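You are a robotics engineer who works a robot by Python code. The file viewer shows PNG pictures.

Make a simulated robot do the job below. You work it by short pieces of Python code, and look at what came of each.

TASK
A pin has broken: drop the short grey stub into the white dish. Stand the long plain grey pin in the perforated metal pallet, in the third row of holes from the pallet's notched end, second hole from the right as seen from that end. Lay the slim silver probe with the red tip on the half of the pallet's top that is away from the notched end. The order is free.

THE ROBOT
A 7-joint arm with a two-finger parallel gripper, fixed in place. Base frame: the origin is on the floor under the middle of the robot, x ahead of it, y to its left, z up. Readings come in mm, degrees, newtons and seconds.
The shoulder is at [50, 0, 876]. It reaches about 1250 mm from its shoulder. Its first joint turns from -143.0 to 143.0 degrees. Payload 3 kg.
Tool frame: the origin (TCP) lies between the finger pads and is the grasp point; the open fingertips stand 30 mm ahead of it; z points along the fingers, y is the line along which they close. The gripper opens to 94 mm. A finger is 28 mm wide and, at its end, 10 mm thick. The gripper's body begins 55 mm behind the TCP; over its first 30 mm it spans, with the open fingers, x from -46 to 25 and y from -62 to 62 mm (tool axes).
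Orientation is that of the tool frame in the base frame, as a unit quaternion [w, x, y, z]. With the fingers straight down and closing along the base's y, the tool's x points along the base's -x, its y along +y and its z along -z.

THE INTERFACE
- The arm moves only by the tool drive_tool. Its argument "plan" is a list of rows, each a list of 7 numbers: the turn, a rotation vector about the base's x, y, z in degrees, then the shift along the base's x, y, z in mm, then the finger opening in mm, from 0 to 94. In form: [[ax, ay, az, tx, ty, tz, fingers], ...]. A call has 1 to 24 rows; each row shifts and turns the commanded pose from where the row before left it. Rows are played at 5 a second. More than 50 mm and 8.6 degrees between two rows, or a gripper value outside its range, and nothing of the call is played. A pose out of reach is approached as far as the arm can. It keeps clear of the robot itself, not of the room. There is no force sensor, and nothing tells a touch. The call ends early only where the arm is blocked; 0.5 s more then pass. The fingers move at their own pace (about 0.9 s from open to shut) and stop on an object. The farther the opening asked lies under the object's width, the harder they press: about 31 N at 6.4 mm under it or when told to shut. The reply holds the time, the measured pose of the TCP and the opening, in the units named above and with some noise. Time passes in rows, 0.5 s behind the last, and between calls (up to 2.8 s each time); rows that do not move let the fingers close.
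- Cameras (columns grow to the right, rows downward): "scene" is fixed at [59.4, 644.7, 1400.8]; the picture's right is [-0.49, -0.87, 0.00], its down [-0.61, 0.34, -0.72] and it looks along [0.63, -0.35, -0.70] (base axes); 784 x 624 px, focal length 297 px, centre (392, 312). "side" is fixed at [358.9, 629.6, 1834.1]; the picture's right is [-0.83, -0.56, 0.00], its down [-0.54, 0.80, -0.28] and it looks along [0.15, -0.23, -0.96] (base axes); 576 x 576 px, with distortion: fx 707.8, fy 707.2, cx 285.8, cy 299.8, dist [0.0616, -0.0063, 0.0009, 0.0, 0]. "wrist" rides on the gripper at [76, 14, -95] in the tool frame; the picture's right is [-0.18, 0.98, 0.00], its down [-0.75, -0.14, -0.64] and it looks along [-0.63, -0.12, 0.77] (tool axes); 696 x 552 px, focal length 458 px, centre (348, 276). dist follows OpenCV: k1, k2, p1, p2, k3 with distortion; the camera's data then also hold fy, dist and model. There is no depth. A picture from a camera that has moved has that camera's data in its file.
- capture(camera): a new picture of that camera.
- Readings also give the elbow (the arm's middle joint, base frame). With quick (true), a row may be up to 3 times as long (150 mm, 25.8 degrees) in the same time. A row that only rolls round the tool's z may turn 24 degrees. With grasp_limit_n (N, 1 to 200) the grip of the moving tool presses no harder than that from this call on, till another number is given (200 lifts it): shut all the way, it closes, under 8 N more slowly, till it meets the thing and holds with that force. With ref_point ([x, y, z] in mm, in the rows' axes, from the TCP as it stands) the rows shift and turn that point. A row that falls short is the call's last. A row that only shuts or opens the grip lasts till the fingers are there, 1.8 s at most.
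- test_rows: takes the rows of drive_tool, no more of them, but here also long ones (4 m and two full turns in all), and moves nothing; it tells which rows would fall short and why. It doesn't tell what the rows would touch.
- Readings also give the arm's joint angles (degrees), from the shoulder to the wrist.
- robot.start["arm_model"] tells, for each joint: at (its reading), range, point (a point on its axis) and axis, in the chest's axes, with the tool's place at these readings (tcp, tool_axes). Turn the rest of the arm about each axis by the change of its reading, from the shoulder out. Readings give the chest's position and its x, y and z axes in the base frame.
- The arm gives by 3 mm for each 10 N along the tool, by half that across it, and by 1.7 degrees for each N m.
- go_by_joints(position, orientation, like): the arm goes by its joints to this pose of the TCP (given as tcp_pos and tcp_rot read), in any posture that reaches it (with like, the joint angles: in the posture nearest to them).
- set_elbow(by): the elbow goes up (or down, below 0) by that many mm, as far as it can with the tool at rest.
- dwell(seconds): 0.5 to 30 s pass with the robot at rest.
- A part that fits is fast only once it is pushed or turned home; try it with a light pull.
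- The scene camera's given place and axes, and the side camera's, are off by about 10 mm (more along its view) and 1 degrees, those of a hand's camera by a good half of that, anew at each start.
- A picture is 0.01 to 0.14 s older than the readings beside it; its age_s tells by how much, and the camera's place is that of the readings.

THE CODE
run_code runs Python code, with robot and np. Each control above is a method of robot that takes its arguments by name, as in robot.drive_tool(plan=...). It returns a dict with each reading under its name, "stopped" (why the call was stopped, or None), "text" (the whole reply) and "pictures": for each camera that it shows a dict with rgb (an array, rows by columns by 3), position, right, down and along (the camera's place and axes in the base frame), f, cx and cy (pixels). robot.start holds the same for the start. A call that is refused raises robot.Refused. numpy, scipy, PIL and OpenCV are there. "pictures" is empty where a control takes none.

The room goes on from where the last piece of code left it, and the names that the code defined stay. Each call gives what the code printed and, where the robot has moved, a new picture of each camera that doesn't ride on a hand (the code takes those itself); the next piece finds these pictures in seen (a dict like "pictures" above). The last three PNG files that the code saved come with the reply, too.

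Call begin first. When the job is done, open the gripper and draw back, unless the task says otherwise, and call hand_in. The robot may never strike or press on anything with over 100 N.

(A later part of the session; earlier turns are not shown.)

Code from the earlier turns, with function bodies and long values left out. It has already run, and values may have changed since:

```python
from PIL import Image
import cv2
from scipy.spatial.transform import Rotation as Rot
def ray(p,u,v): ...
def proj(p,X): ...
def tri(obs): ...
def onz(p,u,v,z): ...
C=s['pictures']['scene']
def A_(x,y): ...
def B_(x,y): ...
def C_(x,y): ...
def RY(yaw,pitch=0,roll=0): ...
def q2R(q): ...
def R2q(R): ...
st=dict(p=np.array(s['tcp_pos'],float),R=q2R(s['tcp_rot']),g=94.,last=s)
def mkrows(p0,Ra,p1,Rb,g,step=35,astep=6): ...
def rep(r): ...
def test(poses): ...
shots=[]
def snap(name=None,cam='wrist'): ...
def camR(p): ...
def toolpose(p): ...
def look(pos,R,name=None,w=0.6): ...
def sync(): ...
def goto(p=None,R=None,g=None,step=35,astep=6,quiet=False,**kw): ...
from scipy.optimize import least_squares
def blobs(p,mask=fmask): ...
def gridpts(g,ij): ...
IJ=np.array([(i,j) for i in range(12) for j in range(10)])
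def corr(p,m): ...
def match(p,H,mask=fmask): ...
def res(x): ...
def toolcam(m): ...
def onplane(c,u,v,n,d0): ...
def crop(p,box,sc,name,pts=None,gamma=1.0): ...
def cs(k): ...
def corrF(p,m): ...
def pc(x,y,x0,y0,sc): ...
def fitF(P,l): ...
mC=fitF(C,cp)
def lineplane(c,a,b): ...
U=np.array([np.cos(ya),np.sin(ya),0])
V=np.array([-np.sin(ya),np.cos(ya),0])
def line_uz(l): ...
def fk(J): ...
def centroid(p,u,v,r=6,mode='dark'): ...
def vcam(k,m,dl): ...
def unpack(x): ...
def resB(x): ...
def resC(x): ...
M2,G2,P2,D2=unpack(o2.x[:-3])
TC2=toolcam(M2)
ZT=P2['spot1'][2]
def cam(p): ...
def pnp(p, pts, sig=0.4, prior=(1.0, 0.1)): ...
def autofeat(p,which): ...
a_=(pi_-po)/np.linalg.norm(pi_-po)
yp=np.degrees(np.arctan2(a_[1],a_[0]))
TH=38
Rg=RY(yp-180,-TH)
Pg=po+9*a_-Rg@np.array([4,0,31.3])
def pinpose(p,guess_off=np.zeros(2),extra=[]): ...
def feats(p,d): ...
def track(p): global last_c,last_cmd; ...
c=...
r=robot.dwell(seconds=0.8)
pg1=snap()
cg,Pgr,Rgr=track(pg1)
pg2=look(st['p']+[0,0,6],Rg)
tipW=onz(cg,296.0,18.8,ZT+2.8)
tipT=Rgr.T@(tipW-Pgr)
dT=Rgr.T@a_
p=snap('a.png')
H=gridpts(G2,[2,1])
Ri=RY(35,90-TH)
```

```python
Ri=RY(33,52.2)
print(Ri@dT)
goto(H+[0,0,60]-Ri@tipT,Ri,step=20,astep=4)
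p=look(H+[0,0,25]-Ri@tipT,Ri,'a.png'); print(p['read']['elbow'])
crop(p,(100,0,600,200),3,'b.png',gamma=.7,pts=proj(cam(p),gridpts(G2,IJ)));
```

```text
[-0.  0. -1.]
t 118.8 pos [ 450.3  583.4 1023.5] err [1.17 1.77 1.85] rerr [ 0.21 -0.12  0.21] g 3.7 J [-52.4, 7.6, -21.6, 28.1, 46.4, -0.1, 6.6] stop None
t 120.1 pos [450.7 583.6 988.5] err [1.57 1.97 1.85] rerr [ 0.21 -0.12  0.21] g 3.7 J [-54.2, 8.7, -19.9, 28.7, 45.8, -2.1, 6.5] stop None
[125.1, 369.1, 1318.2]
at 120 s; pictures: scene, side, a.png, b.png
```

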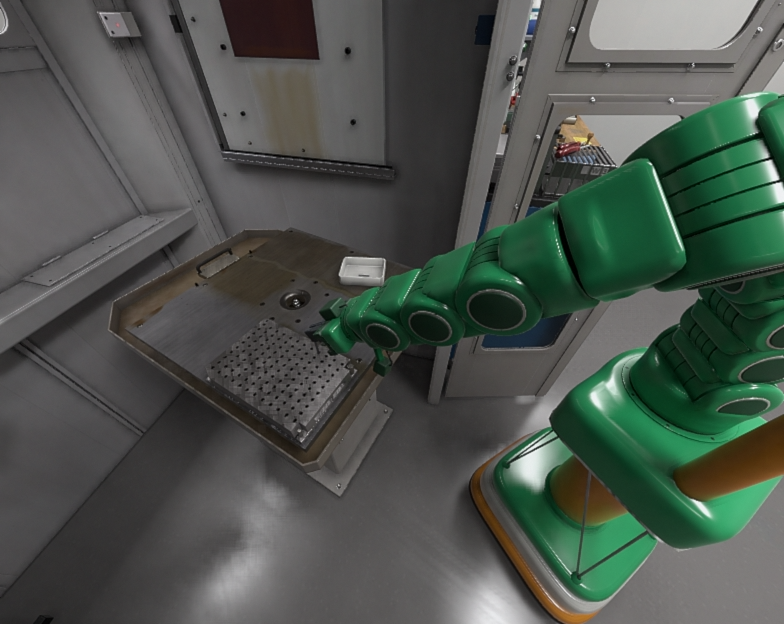

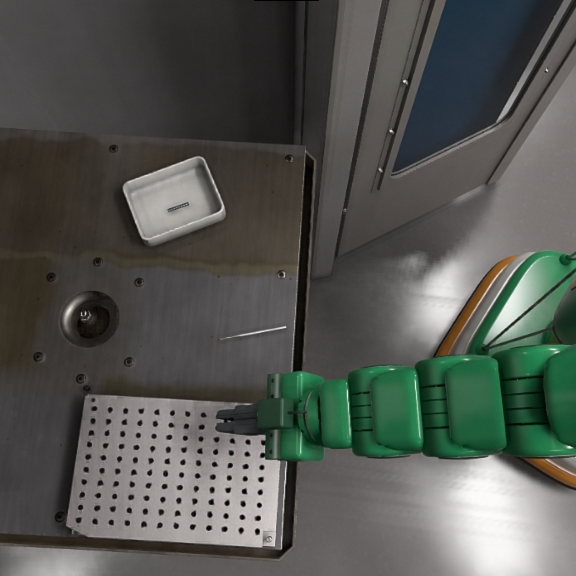

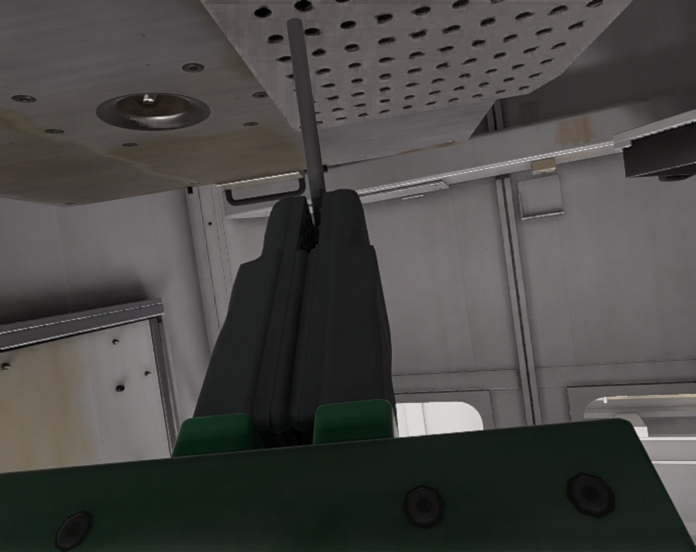

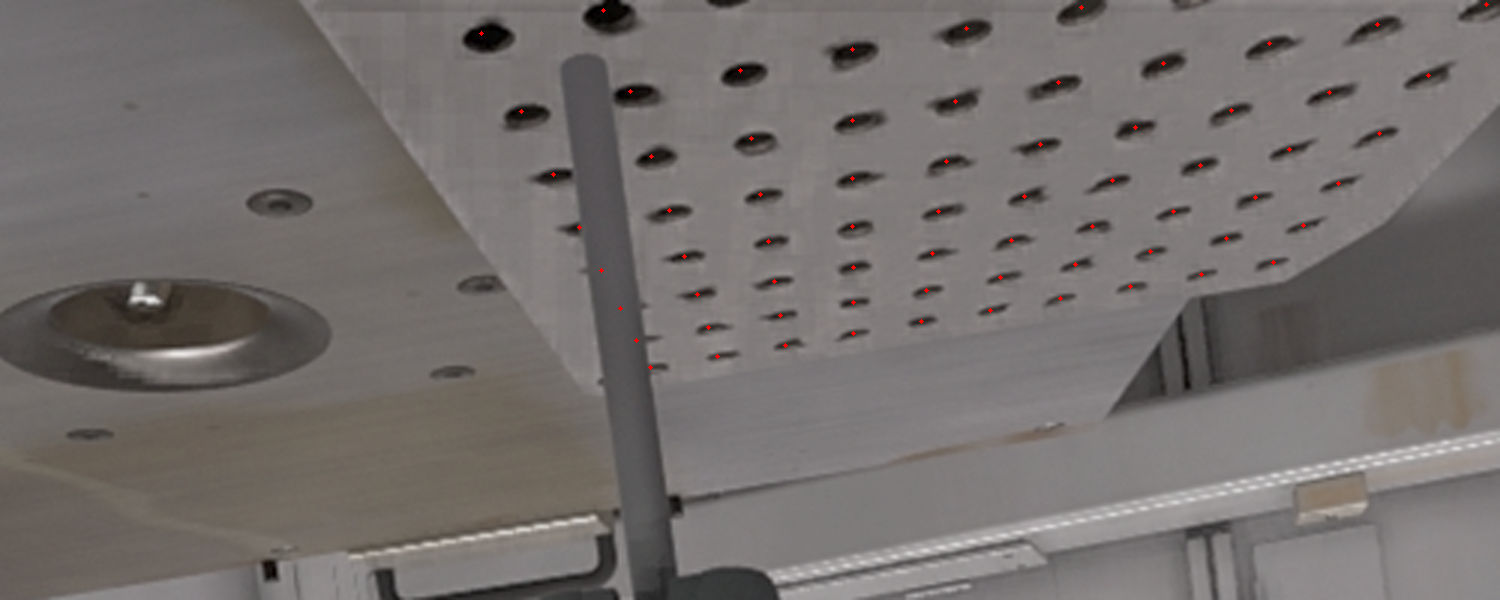

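```python
def pinline(p,v0=30,v1=110):
    g=p['rgb'].astype(float).mean(2); L=[];Rr=[]
    for v in range(v0,v1):
        uc=294+(v-22)*0.137
        xs=np.arange(int(uc)-14,int(uc)+15); row=g[v,xs]
        mid=np.median(row[10:19]); l=np.median(row[:4]); r_=np.median(row[-4:])
        if min(row[:4].min(),row[-4:].min())<mid+18 or np.ptp(row[:4])>8 or np.ptp(row[-4:])>8: continue
        ml=np.median(row[9:12]); mr=np.median(row[17:20])
        fl=np.clip((row[:12]-ml)/(l-ml),0,1).sum(); fr=np.clip((row[17:]-mr)/(r_-mr),0,1).sum()
        L.append((v,xs[0]-.5+fl)); Rr.append((v,xs[-1]+.5-fr))
    L=np.array(L);Rr=np.array(Rr)
    fit=lambda A:least_squares(lambda x:x[0]+x[1]*(A[:,0]-20)-A[:,1],[290,.13],loss='cauchy',f_scale=.3).x
    return fit(L),fit(Rr),len(L)
circ=np.array([[np.cos(t),np.sin(t),0] for t in np.linspace(0,2*np.pi,24,endpoint=False)])
def holepts(p,c):
    g=p['rgb'].astype(float).mean(2); out=[]
    for ij in IJ:
        X=gridpts(G2,ij)
        if (X-c['position'])@c['along']<20: continue
        uv=proj(c,X); e=proj(c,X+circ*5.3)
        if e[:,1].min()<0 or e[:,0].min()<2 or e[:,0].max()>693 or e[:,1].max()>170: continue
        pc_=294+(uv[1]-22)*0.137
        if uv[1]>12 and e[:,0].min()<pc_+9 and e[:,0].max()>pc_-9: continue
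        m=np.zeros(g.shape,np.uint8); cv2.fillPoly(m,[np.round(e*16).astype(np.int32)],1,shift=4); m=cv2.dilate(m,np.ones((3,3),np.uint8))
        ring=cv2.dilate(m,np.ones((3,3),np.uint8))-m
        bg=np.median(g[ring>0]); yy,xx=np.nonzero(m); w=np.clip((bg-g[yy,xx])/bg,0,None)
        w=np.clip(w-0.12,0,0.25)
        if w.sum()<2: continue
        out.append((X,np.array([(w*xx).sum(),(w*yy).sum()])/w.sum()))
    return out
def holepose(p,c0=None):
    c=cam(p) if c0 is None else c0
    for it in range(4):
        pts=holepts(p,c); c,P,R,e=pnp(p,pts,sig=0.5,prior=(2,0.15))
    return c,P,R,e,pts
c,P,R,e,pts=holepose(p); print(len(pts),e,P-st['p'],P-toolpose(p)[0],Rot.from_matrix(R@st['R'].T).as_rotvec(degrees=True))
l,r_,n=pinline(p); print(l,r_,n,(l+r_)/2,r_-l)
mid=(l+r_)/2
for v in (20.5,100,180): print(v,onplane(TC2,mid[0]+mid[1]*(v-20),v,[0,1,0],0), Rgr.T@(onz(cg,mid[0]+mid[1]*(v-20),v,ZT+2.8)-Pgr))
crop(p,(240,0,360,70),10,'a.png',gamma=.7,pts=np.r_[proj(c,gridpts(G2,IJ))]);
sc=seen['scene'] if 'scene' in seen else None
C3=corrF(C,mC)
crop(sc,(280,310,370,390),12,'b.png',gamma=.7,pts=proj(C3,np.array([H,P+R@tipT,P+R@(tipT-30*dT),P+R@(tipT-60*dT)])));
```

```text
57 0.5737170239333811 [0.44 1.96 1.24] [-1.49 -1.17  0.18] [ 0.17 -0.21  0.09]
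[285.44   0.14] [301.87   0.14] 33 [293.66   0.14] [16.43 -0.  ]
20.5 [51.47  0.   69.2 ] [51.71  0.21 67.75]
100 [32.55  0.   54.17] [32.88  0.16 53.16]
180 [13.41  0.   38.96] [13.73  0.11 38.33]
at 120 s; pictures: a.png, b.png
```

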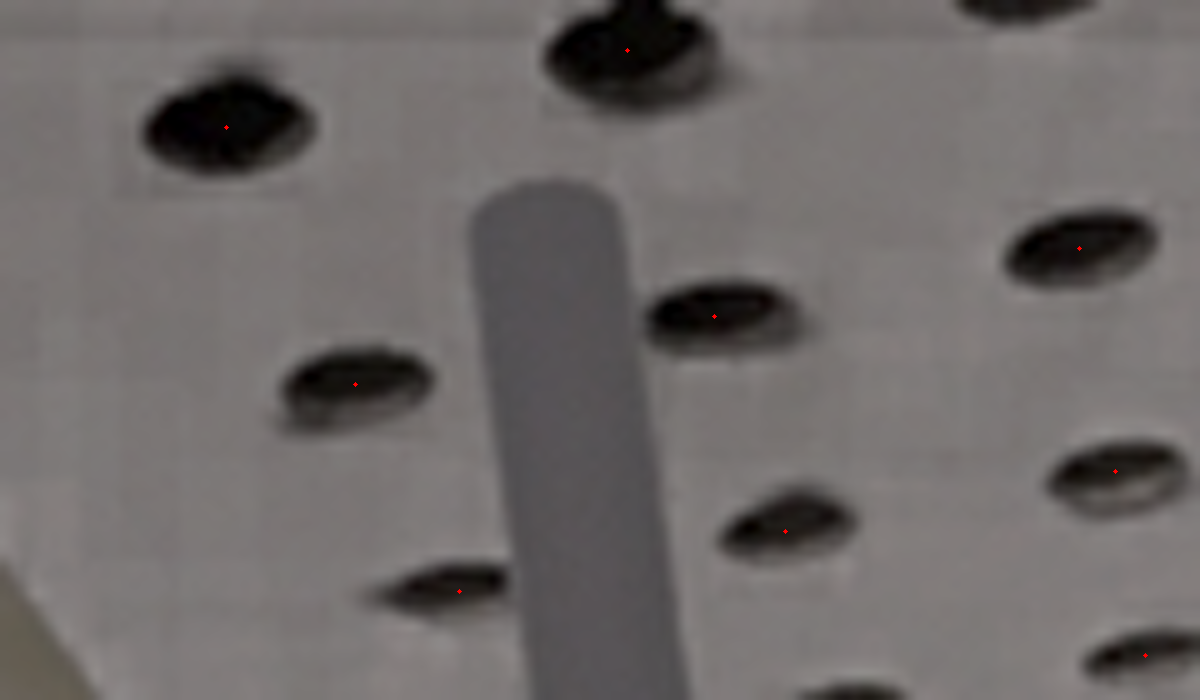

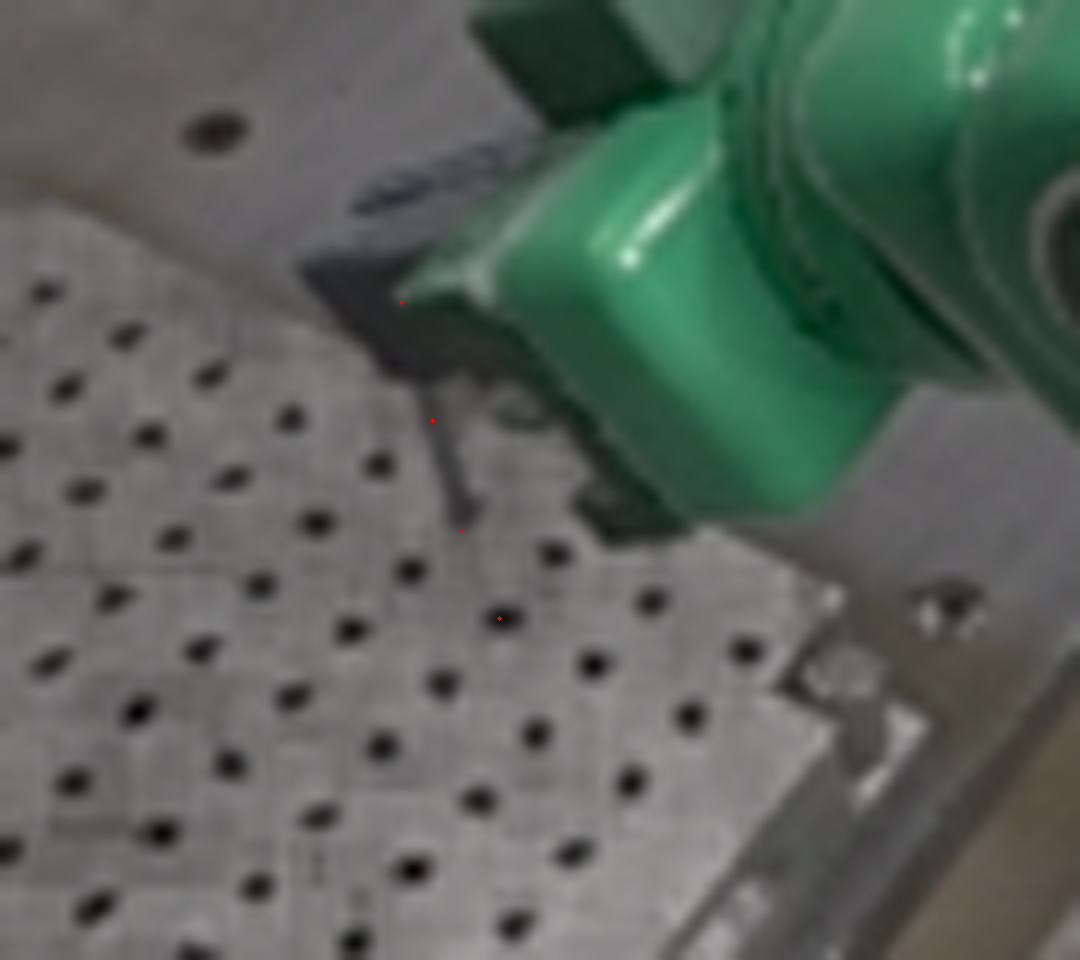

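```python
def tipest(p,dep=None):
    l,r_,n=pinline(p); mid=(l+r_)/2
    o,d=ray(TC2,mid[0]+mid[1]*1.0,21.0); nrm=np.array([-dT[2],0,dT[0]])
    return o+d*((np.array([51.5,0.15,68.1])-o)@nrm)/(d@nrm),mid
def status(p):
    global c,P,R,tipT
    c,P,R,e,pts=holepose(p)
    try: t,mid=tipest(p); tipT=t
    except Exception as ex: mid=None
    d=P+R@tipT-H
    print('n',len(pts),'e %.2f'%e,'tip-H uvz',np.array([d@U,d@V,d[2]]),'axis',R@dT*57.3,'mid',mid,'P-cmd',P-st['p'])
    return d
d=status(p)
p=look(st['p']-d+[0,0,7],Ri); d=status(p)
p=look(st['p']-d+[0,0,3],Ri); d=status(p)
crop(p,(240,0,360,70),10,'a.png',gamma=.7,pts=np.r_[proj(c,gridpts(G2,IJ)),proj(c,H+circ*3.25),[proj(TC2,tipT)]]);
sc=snap(cam='scene')
crop(sc,(290,325,350,385),16,'b.png',gamma=.7,pts=proj(C3,np.array([H,P+R@tipT,P+R@(tipT-20*dT),P+R@(tipT-40*dT)])));
```

```text
n 57 e 0.57 tip-H uvz [ 2.21  0.75 26.62] axis [  0.02   0.39 -57.3 ] mid [293.66   0.14] P-cmd [0.44 1.96 1.24]
t 121.3 pos [446.7 581.6 970. ] err [-0.92  1.75  2.97] rerr [ 0.21 -0.12  0.21] g 3.7 J [-55.6, 9.3, -18.8, 29.2, 45.1, -3.3, 6.5] stop None
n 72 e 0.64 tip-H uvz [-0.67  0.02  7.4 ] axis [  0.06   0.37 -57.3 ] mid [293.59   0.14] P-cmd [-0.23  1.69  1.64]
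t 122.4 pos [448.4 582.2 964.8] err [0.19 2.02 2.18] rerr [ 0.11 -0.15  0.16] g 3.7 J [-55.8, 9.5, -18.6, 29.3, 45.0, -3.5, 6.6] stop None
n 75 e 0.64 tip-H uvz [-0.54  0.09  3.67] axis [  0.03   0.38 -57.3 ] mid [293.62   0.14] P-cmd [-0.68  1.46  2.31]
at 122 s; pictures: scene, side, a.png, b.png
```

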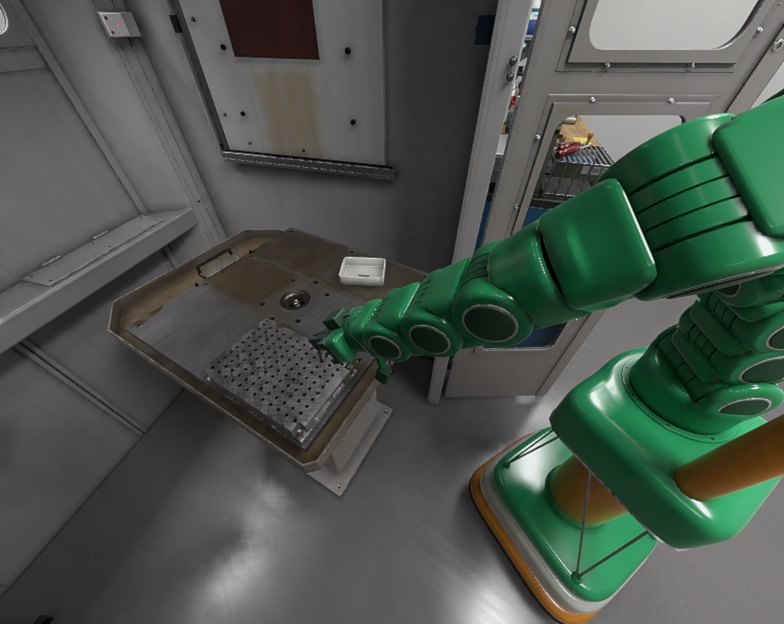

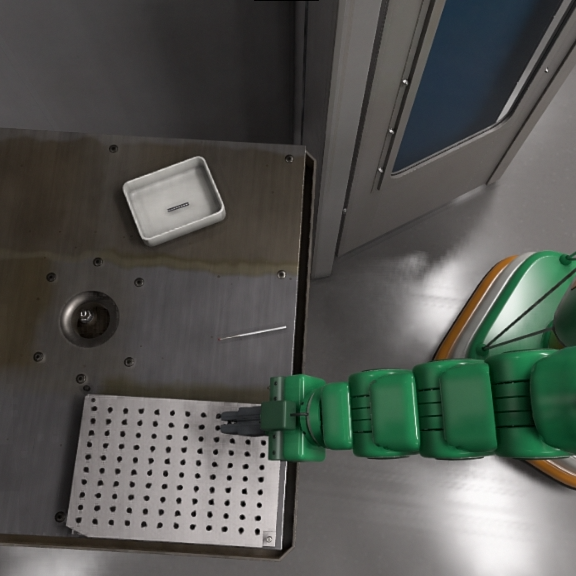

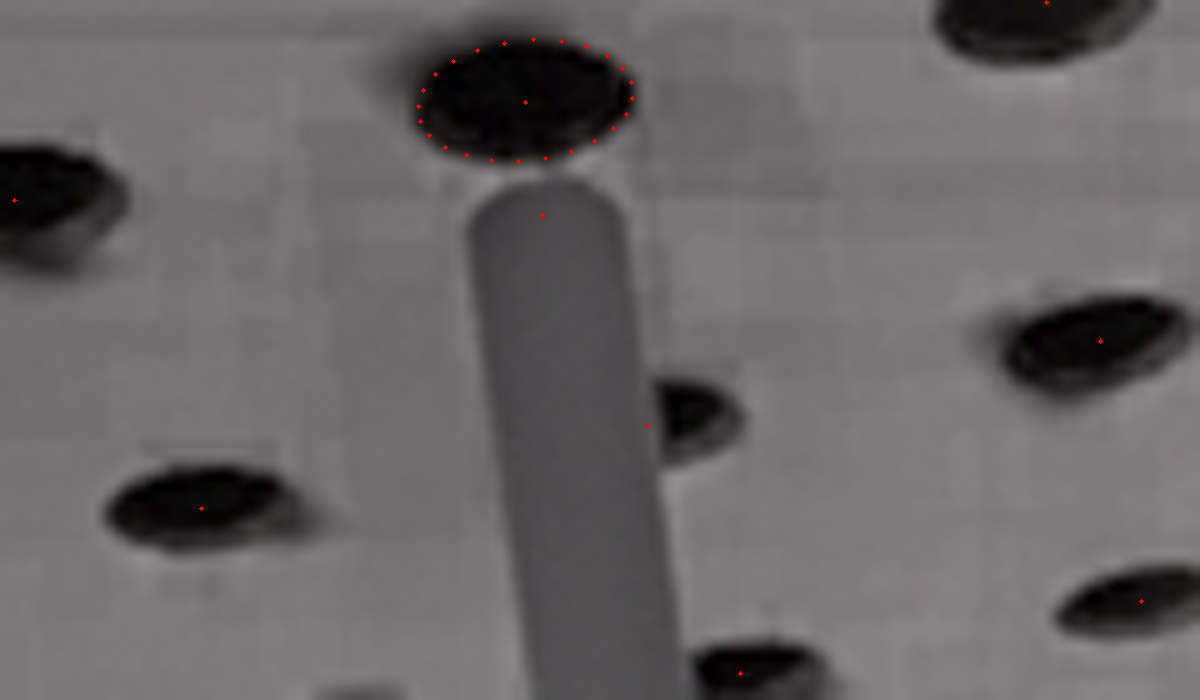

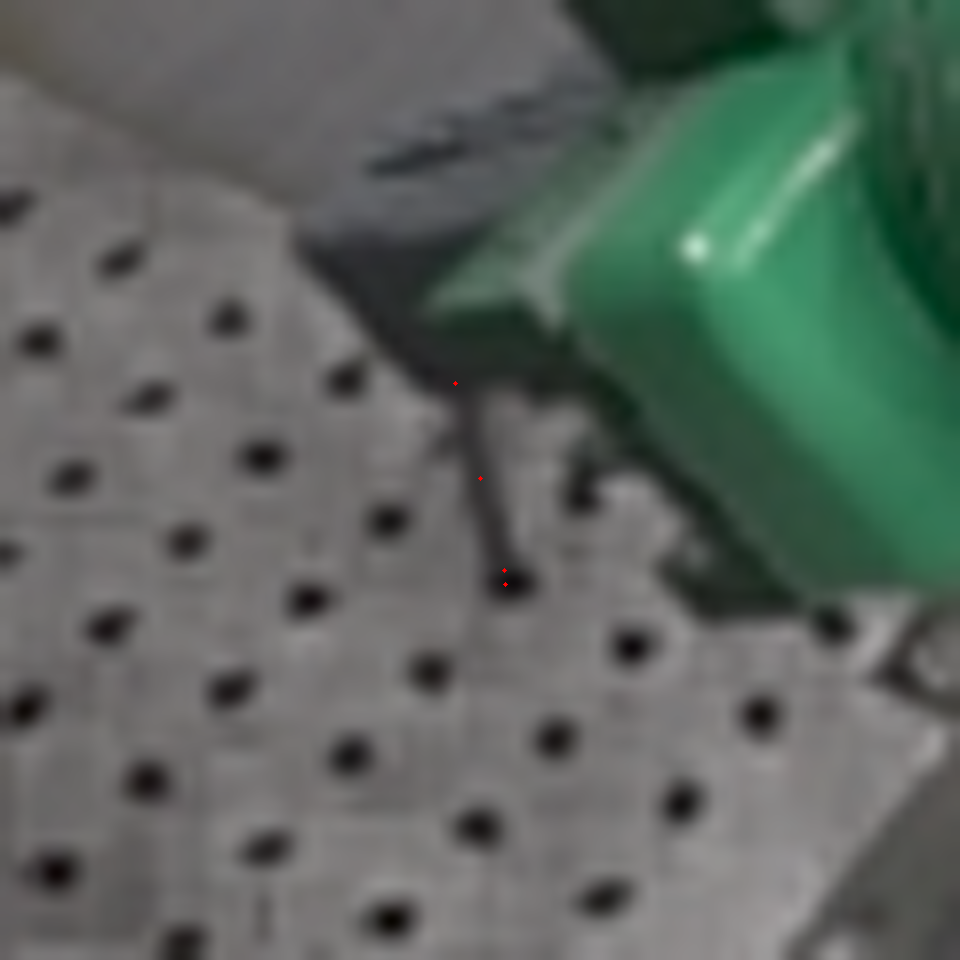

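```python
ims=[]
p=look(st['p']+0.25*U-0.09*V-[0,0,2.4],Ri); d=status(p); ims.append(crop(p,(260,0,330,70),7,None,gamma=.6))
p=look(st['p']-[0,0,1.8],Ri); d=status(p); ims.append(crop(p,(260,0,330,70),7,None,gamma=.6))
p=look(st['p']-[0,0,1.8],Ri); d=status(p); ims.append(crop(p,(260,0,330,70),7,None,gamma=.6))
Image.fromarray(np.hstack(ims)).save('a.png')
```

```text
t 123.5 pos [448.2 582.2 962.4] err [-0.27  1.97  2.18] rerr [ 0.11 -0.15  0.16] g 3.7 J [-55.9, 9.6, -18.5, 29.3, 44.9, -3.6, 6.6] stop None
n 77 e 0.62 tip-H uvz [-0.26  0.2   0.57] axis [  0.03   0.4  -57.3 ] mid [293.79   0.14] P-cmd [-0.73  1.57  1.6 ]
t 124.7 pos [448.1 581.6 960.5] err [-0.37  1.37  2.08] rerr [ 0.11 -0.15  0.16] g 3.7 J [-56.0, 9.7, -18.4, 29.3, 44.8, -3.8, 6.6] stop None
n 79 e 0.63 tip-H uvz [-0.57  0.   -1.42] axis [  0.02   0.39 -57.3 ] mid [293.78   0.14] P-cmd [-0.88  1.25  1.42]
t 125.8 pos [447.6 581.7 958.8] err [-0.87  1.47  2.18] rerr [ 0.11 -0.15  0.16] g 3.7 J [-56.0, 9.7, -18.3, 29.4, 44.8, -3.8, 6.6] stop None
n 80 e 0.65 tip-H uvz [-0.46  0.02 -2.76] axis [  0.04   0.39 -57.3 ] mid [293.74   0.14] P-cmd [-0.82  1.34  1.87]
at 126 s; pictures: scene, side, a.png
```

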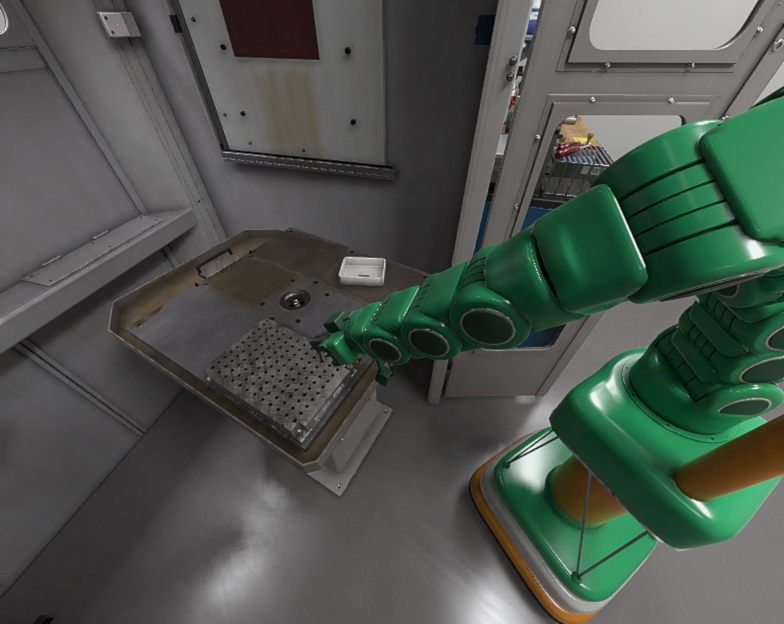

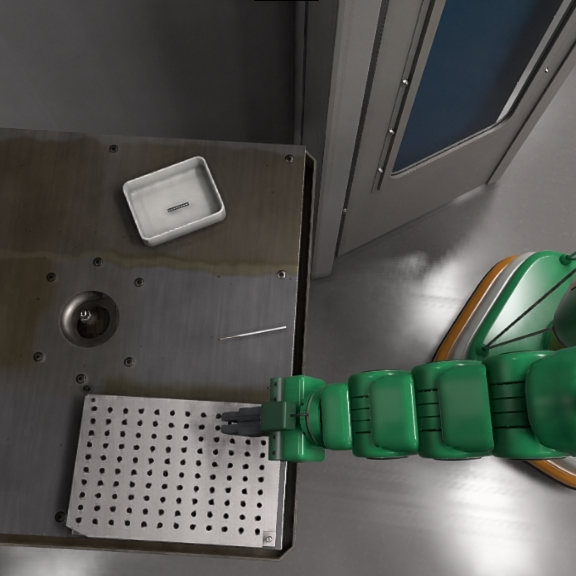

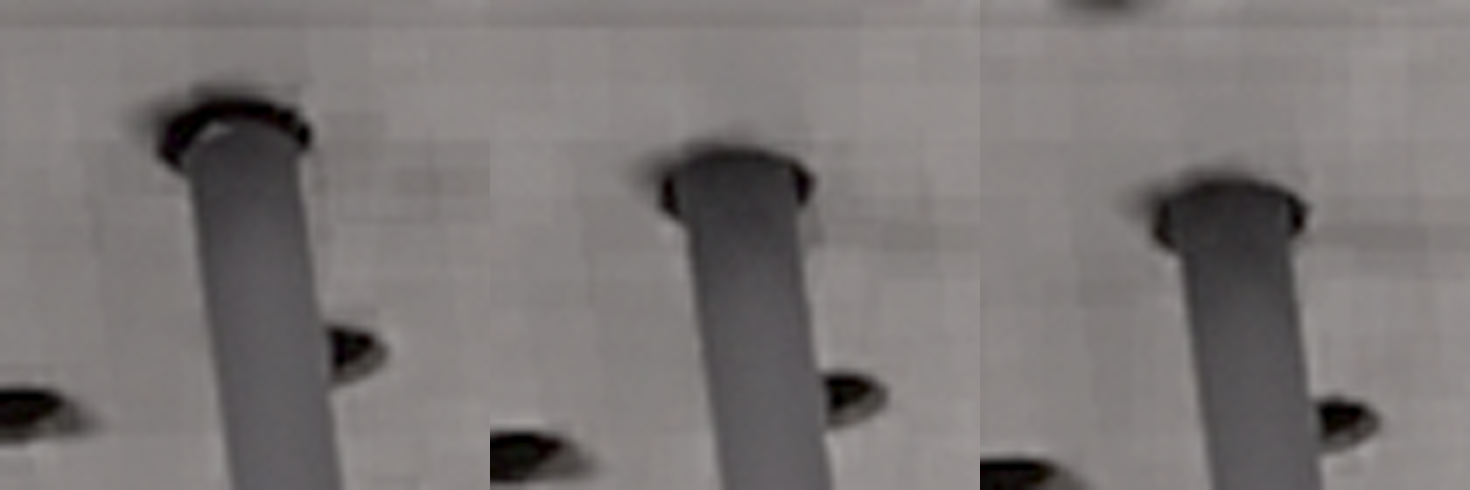

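```python
c7=vcam(7,M2,D2[7]); ims=[]
for dep in (20,28,36):
    pts=np.concatenate([proj(c7,gridpts(G2,ij)+circ*3.25-[0,0,dep]) for ij in ((0,1),(0,2),(1,1),(1,2),(0,3),(1,3))])
    ims.append(crop(shots[7],(285,50,405,145),6,None,gamma=.4,pts=pts))
Image.fromarray(np.hstack(ims)).save('b.png')
def status2(p):
    global c,P,R
    c,P,R,e,pts=holepose(p); d=P+R@tipT-H
    print('n',len(pts),'e %.2f'%e,'tip-H uvz',np.array([d@U,d@V,d[2]]),'P-cmd',P-st['p']); return d
for i in range(3):
    dd=-(d@U+0.3)*U*0.5-(d@V)*V*0.5
    p=look(st['p']+dd-[0,0,4],Ri); d=status2(p)
crop(p,(200,0,420,260),4,'a.png',gamma=.7);
```

```text
t 127.1 pos [447.9 581.8 954.4] err [-0.64  1.54  1.78] rerr [ 0.16 -0.13  0.3 ] g 3.7 J [-56.4, 9.8, -18.0, 29.5, 44.6, -4.2, 6.6] stop None
n 84 e 0.67 tip-H uvz [-1.18 -0.39 -7.09] P-cmd [-1.36  0.58  1.52]
t 128.1 pos [447.4 580.8 951.5] err [-1.42  0.15  2.88] rerr [ 0.16 -0.13  0.3 ] g 3.7 J [-56.4, 10.0, -17.9, 29.5, 44.5, -4.3, 6.7] stop None
n 84 e 0.66 tip-H uvz [ -1.01  -0.29 -10.49] P-cmd [-1.49  0.38  2.14]
t 129.4 pos [448.1 581.  947.1] err [-0.95  0.05  2.48] rerr [ 0.16 -0.13  0.3 ] g 3.7 J [-56.6, 10.1, -17.7, 29.5, 44.4, -4.5, 6.7] stop None
n 85 e 0.69 tip-H uvz [ -0.98  -0.28 -14.38] P-cmd [-1.67  0.12  2.26]
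at 129 s; pictures: scene, side, a.png
```

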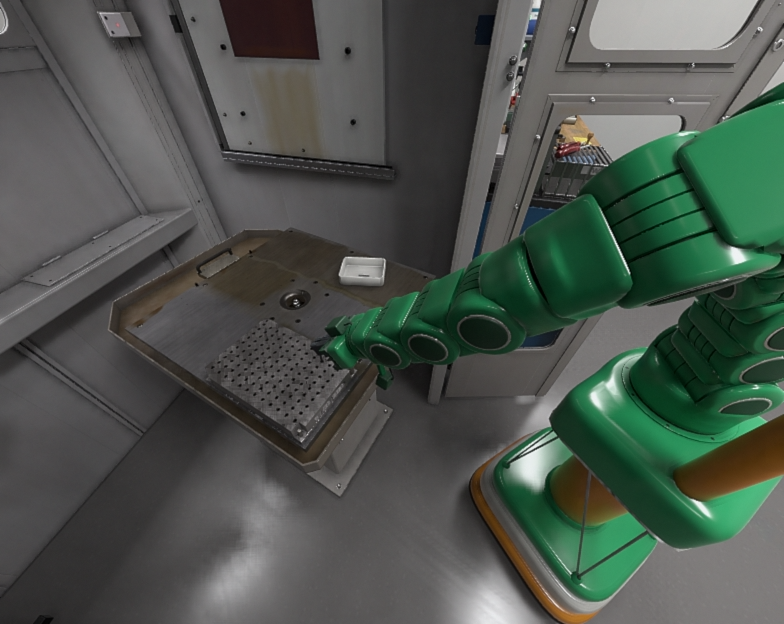

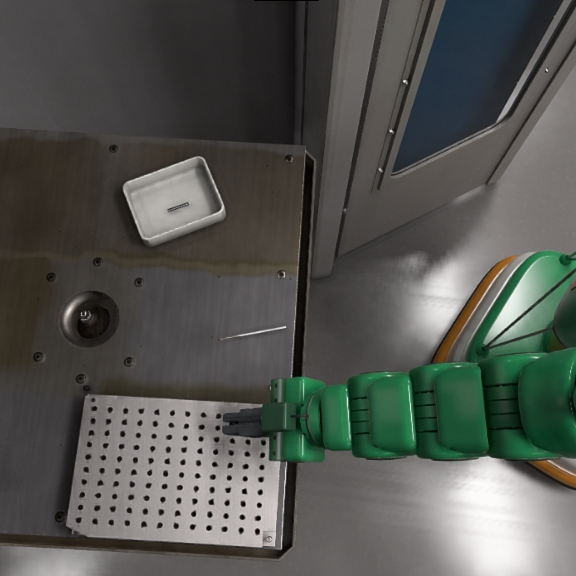

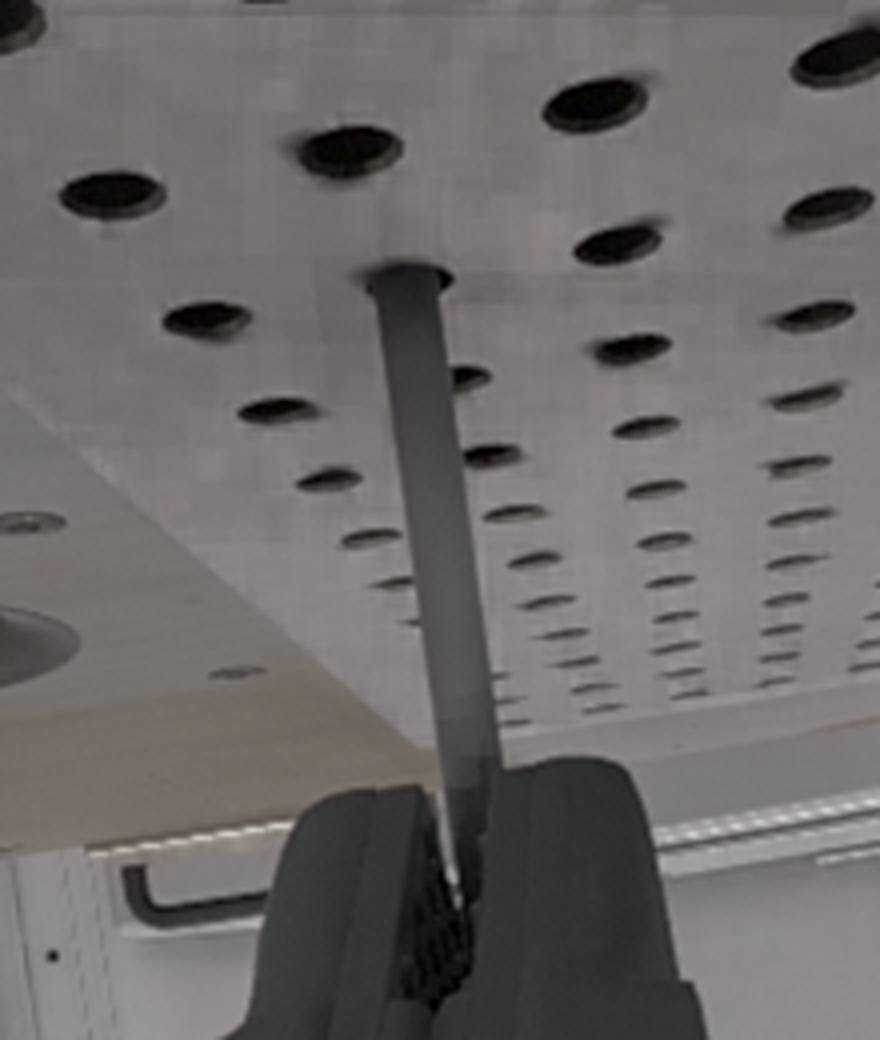

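View /workdir/runs/start0/b.png

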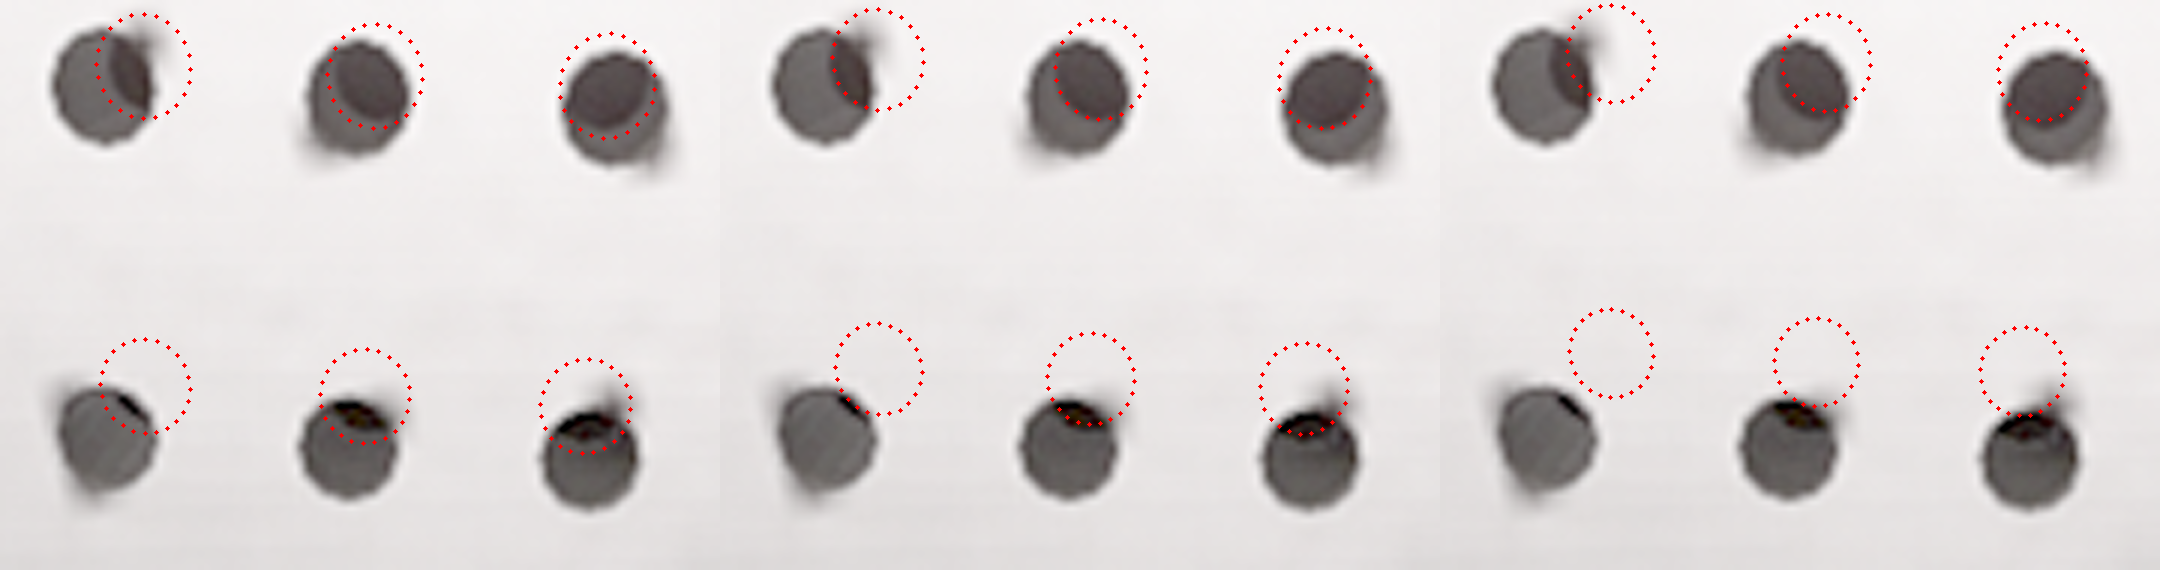

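```python
for dz in (4,4,3,1.5,1.5):
    dd=-(d@U+0.3)*U*0.4-(d@V)*V*0.4
    p=look(st['p']+dd-[0,0,dz],Ri); d=status2(p)
crop(p,(200,0,420,260),4,'a.png',gamma=.7);
```

```text
t 130.7 pos [448.6 583.2 943.1] err [-0.63  2.01  2.48] rerr [ 0.16 -0.13  0.3 ] g 3.7 J [-56.6, 10.3, -17.7, 29.5, 44.4, -4.7, 6.8] stop None
n 81 e 0.73 tip-H uvz [ -0.12   0.32 -18.87] P-cmd [-1.41  0.9   1.78]
t 131.7 pos [448.9 581.7 939. ] err [-0.34  0.66  2.38] rerr [ 0.14 -0.25  0.14] g 3.7 J [-56.7, 10.4, -17.6, 29.6, 44.3, -4.9, 6.9] stop None
n 76 e 0.73 tip-H uvz [  0.     0.3  -22.68] P-cmd [-1.36  1.09  1.96]
t 133.0 pos [447.4 582.9 938.5] err [-1.79  2.03  4.88] rerr [ 0.47 -0.47  0.17] g 3.7 J [-57.0, 10.5, -17.3, 29.7, 44.1, -5.2, 7.0] stop None
n 79 e 0.72 tip-H uvz [  0.27   0.27 -22.82] P-cmd [-1.6   0.92  4.63]
t 134.0 pos [448.3 581.8 938.8] err [-0.75  1.14  6.68] rerr [ 0.6  -0.54  0.21] g 3.8 J [-57.1, 10.5, -17.1, 29.7, 43.8, -5.4, 6.9] stop None
n 80 e 0.70 tip-H uvz [  0.86  -0.28 -22.84] P-cmd [-0.71  0.76  6.07]
clock: 134.5
tcp_pos: [448.2, 581.6, 939.1]
tcp_rot: [0.431, -0.255, 0.856, 0.13]
grip_width: 3.8
joint angles: [-57.4, 10.5, -17.2, 29.8, 44.1, -5.6, 7.1]
elbow: [139.9, 388.0, 1290.9]
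joints allow a turn about the tool's z of: [240.0, -160.0]
chest position: [-0.2, 1.0, 959.5]
chest axes: [[1.0, 0.0004, 0.0001], [-0.0004, 1.0, 0.0], [-0.0001, 0.0, 1.0]]
t 134.5 pos [448.2 581.6 939.1] err [-0.39  1.08  8.48] rerr [ 0.84 -1.    0.25] g 3.8 J [-57.4, 10.5, -17.2, 29.8, 44.1, -5.6, 7.1] stop None
Traceback (most recent call last):
  File "code39", line 4, in <module>
    p=look(st['p']+dd-[0,0,dz],Ri); d=status2(p)
  File "code6", line 8, in look
    goto(pos,R,quiet=True); r=robot.dwell(seconds=w); rep(r); p=snap(name); p['read']=r; return p
    ~~~~^^^^^^^^^^^^^^^^^^
  File "code7", line 19, in goto
    print(r['text']); rep(r); st.update(p=np.array(r['tcp_pos']),R=q2R(r['tcp_rot'])); raise RuntimeError('off')
                                                                                       ^^^^^^^^^^^^^^^^^^^^^^^^^
RuntimeError: off
at 135 s; pictures: scene, side
```

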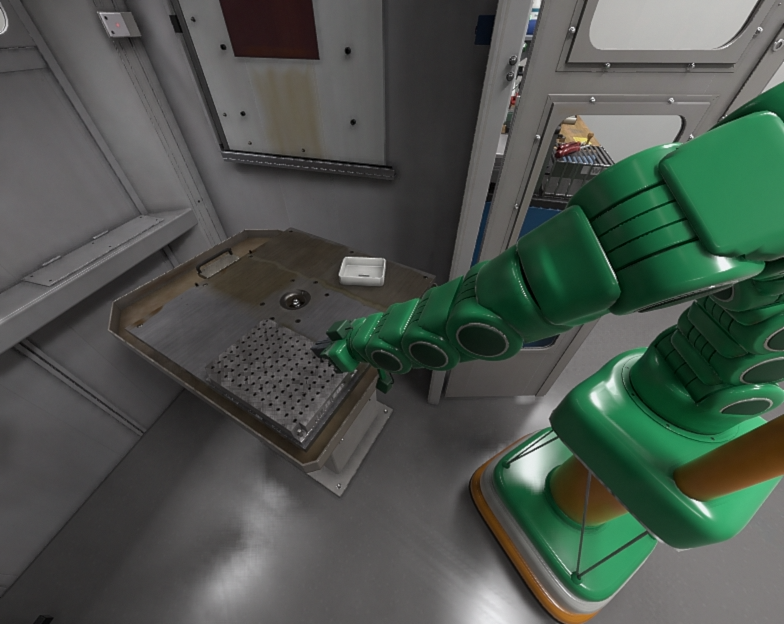

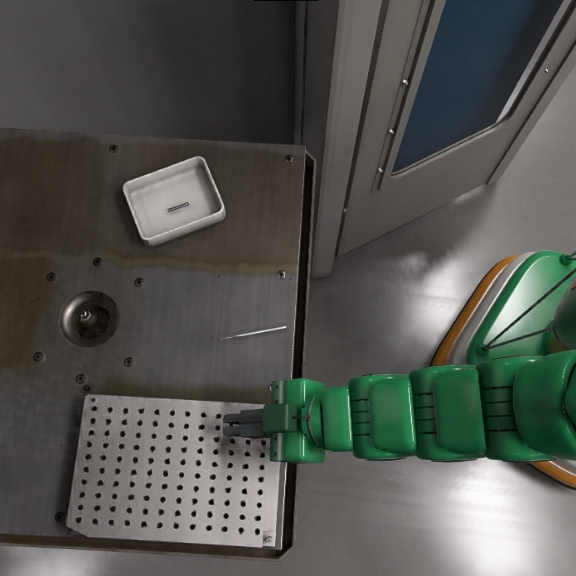

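```python
st.update(p=np.array([448.59,580.52,930.62]),R=Ri)
r=robot.drive_tool(plan=[[0,0,0,0.2,0.1,3,0],[0,0,0,0.2,0.1,2.8,0]]); st['p']=st['p']+[0.4,0.2,5.8]
r=robot.dwell(seconds=0.6); rep(r); p=snap(); d=status2(p)
Image.fromarray(np.hstack([crop(q,(230,40,400,260),4,None,gamma=.7) for q in (shots[-4],shots[-2],p)])).save('a.png')
```

```text
t 135.7 pos [448.7 582.  939.5] err [-0.29  1.28  3.08] rerr [ 0.24 -0.22  0.19] g 3.7 J [-56.8, 10.4, -17.5, 29.6, 44.2, -5.0, 6.9] stop None
n 77 e 0.72 tip-H uvz [ -0.23   0.18 -22.86] P-cmd [-1.34  1.12  1.95]
at 136 s; pictures: scene, side
```

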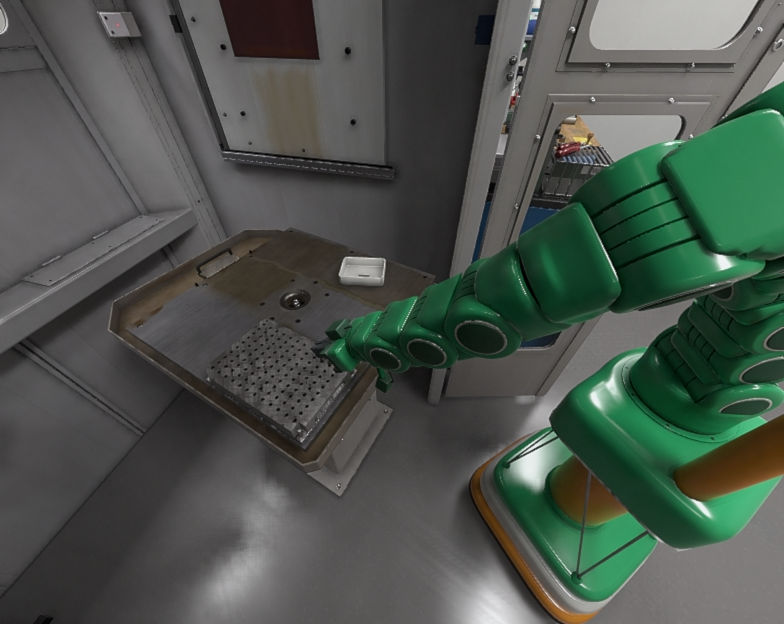

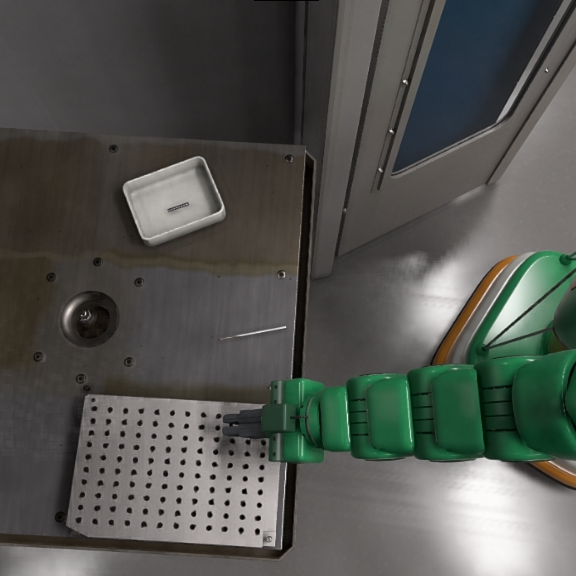

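```python
p0=p
goto(g=14); robot.dwell(seconds=1.0); p1=snap()
goto(g=40); robot.dwell(seconds=0.5); p2=snap(); d=status2(p2)
Image.fromarray(np.hstack([crop(q,(240,50,380,290),4,None,gamma=.7) for q in (p0,p1,p2)])).save('rel1.png')
```

```text
t 136.3 pos [448.6 582.  939. ] err [-0.39  1.28  2.58] rerr [ 0.24 -0.22  0.19] g 13.6 J [-56.8, 10.5, -17.5, 29.6, 44.2, -5.0, 6.9] stop None
t 138.2 pos [448.3 582.  938.1] err [-0.69  1.28  1.68] rerr [ 0.24 -0.22  0.19] g 39.7 J [-56.8, 10.5, -17.5, 29.6, 44.2, -4.9, 6.9] stop None
n 78 e 0.75 tip-H uvz [ -0.09   0.42 -23.15] P-cmd [-1.29  1.4   1.67]
at 139 s; pictures: scene, side, rel1.png
```

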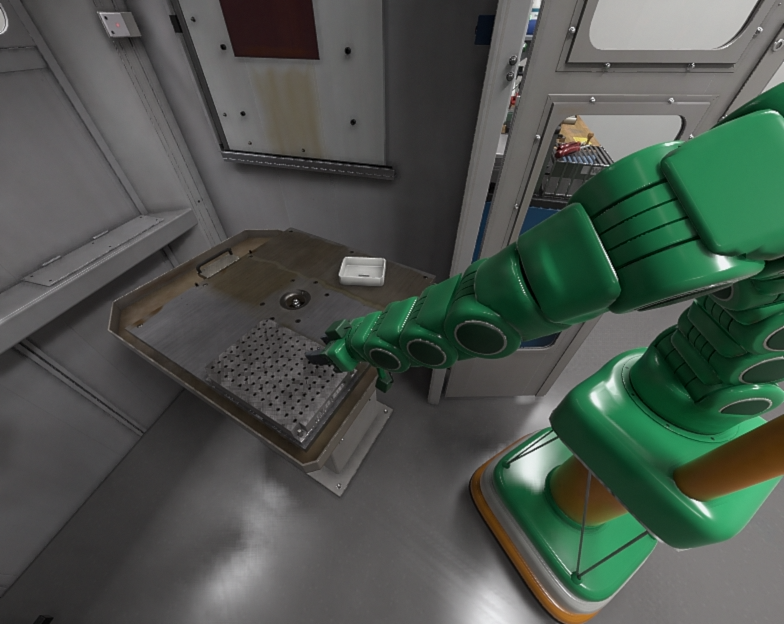

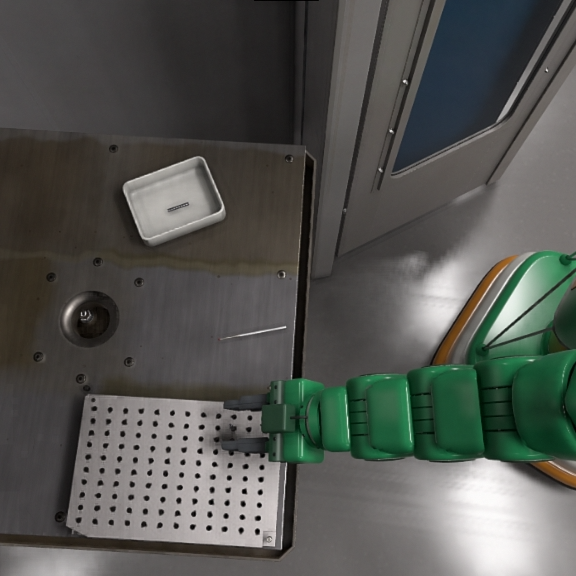

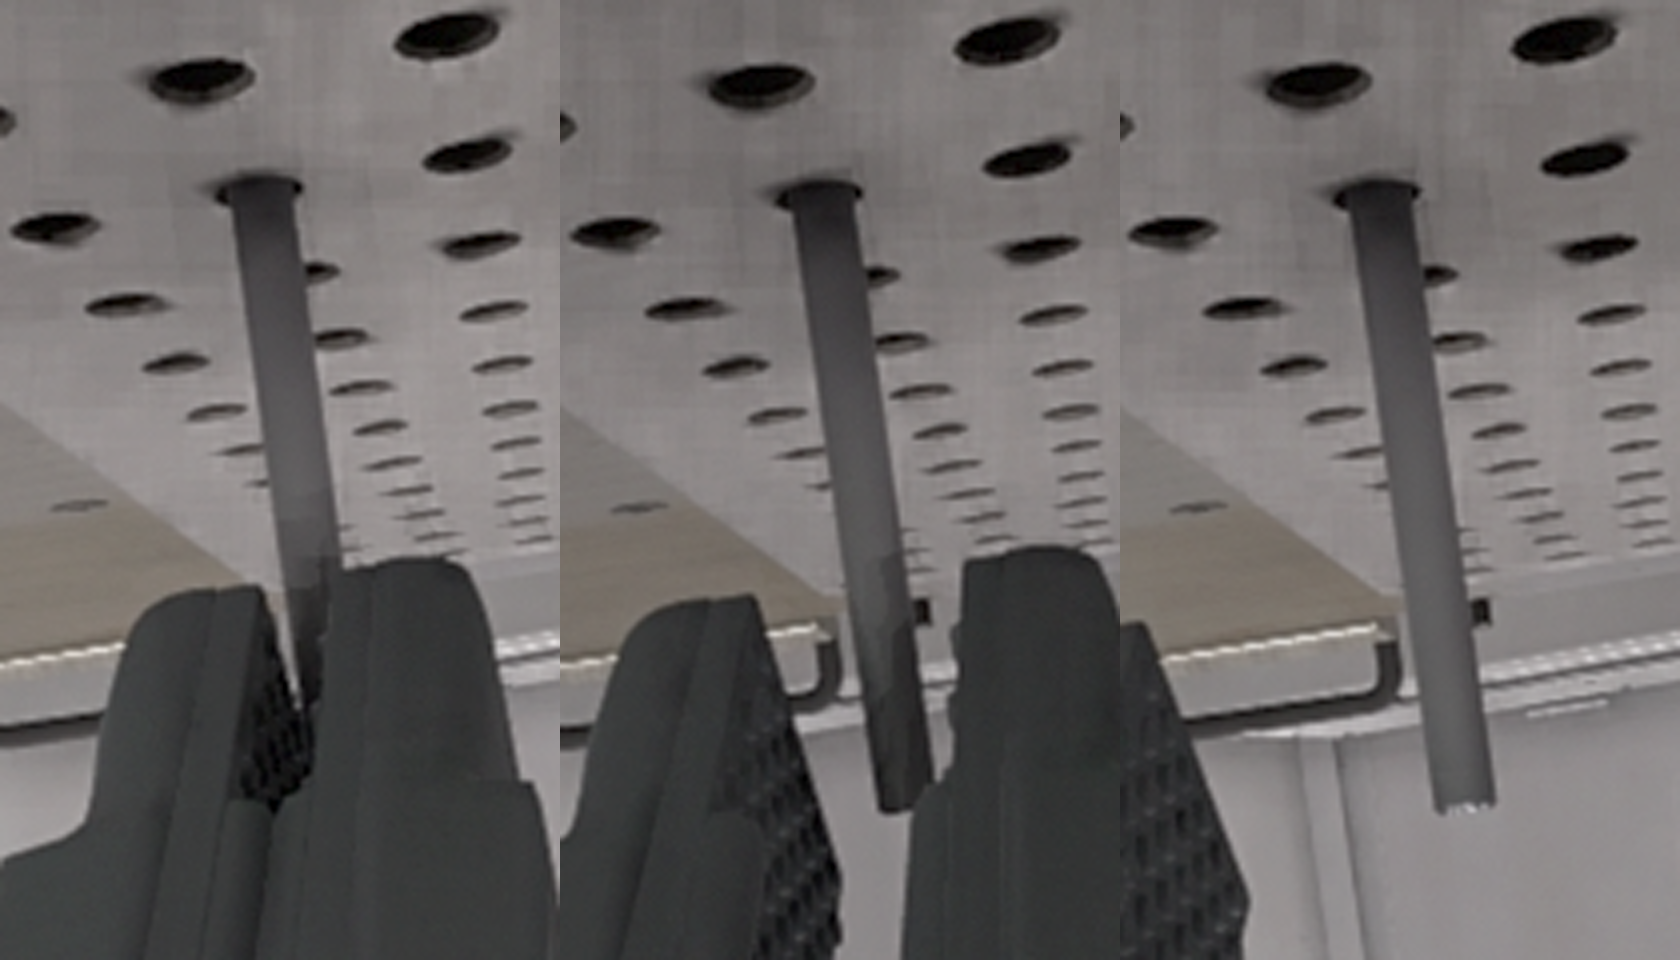

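```python
goto(st['p']-Ri[:,2]*45,Ri,step=12)
p=look(st['p']+[0,0,25],Ri,'v1.png'); pv1=p
goto([470,530,1010],RY(40,15),step=25,astep=5)
goto([520,460,985],RY(44.7,0),g=60,step=25,astep=5)
p=look([525,462,905],RY(44.7,0),'v2.png')
c,P,R,e=pnp(p,autofeat(p,['spot1','spot2','spot3','probe_tip'])); print(e,P-st['p'])
```

```text
t 139.9 pos [417.3 562.4 966.7] err [-1.87  1.05  2.7 ] rerr [ 0.3  -0.09  0.25] g 39.7 J [-60.9, 8.6, -17.1, 31.1, 44.2, -4.6, 7.8] stop None
t 141.2 pos [417.7 562.2 990.9] err [-1.47  0.85  1.9 ] rerr [ 0.24 -0.22  0.19] g 39.7 J [-60.1, 7.7, -17.7, 30.8, 47.4, -3.4, 4.1] stop None
t 143.1 pos [ 469.5  531.7 1012.6] err [-0.5  1.7  2.6] rerr [ 0.06 -0.03  0.02] g 39.7 J [-34.0, 9.2, -18.0, 20.5, 34.4, 17.9, -1.1] stop None
t 144.5 pos [519.7 460.8 986.5] err [-0.3  0.8  1.5] rerr [ 0.15 -0.06  0.22] g 59.6 J [-25.9, 11.8, -15.7, 17.7, 26.8, 23.8, -8.7] stop None
t 146.3 pos [524.7 463.3 907.4] err [-0.3  1.3  2.4] rerr [0.11 0.04 0.22] g 59.6 J [-27.0, 13.6, -16.0, 19.0, 27.3, 20.5, -9.4] stop None
5.331609254271157 [0.25 0.91 1.58]
at 146 s; pictures: scene, side, v1.png, v2.png
```

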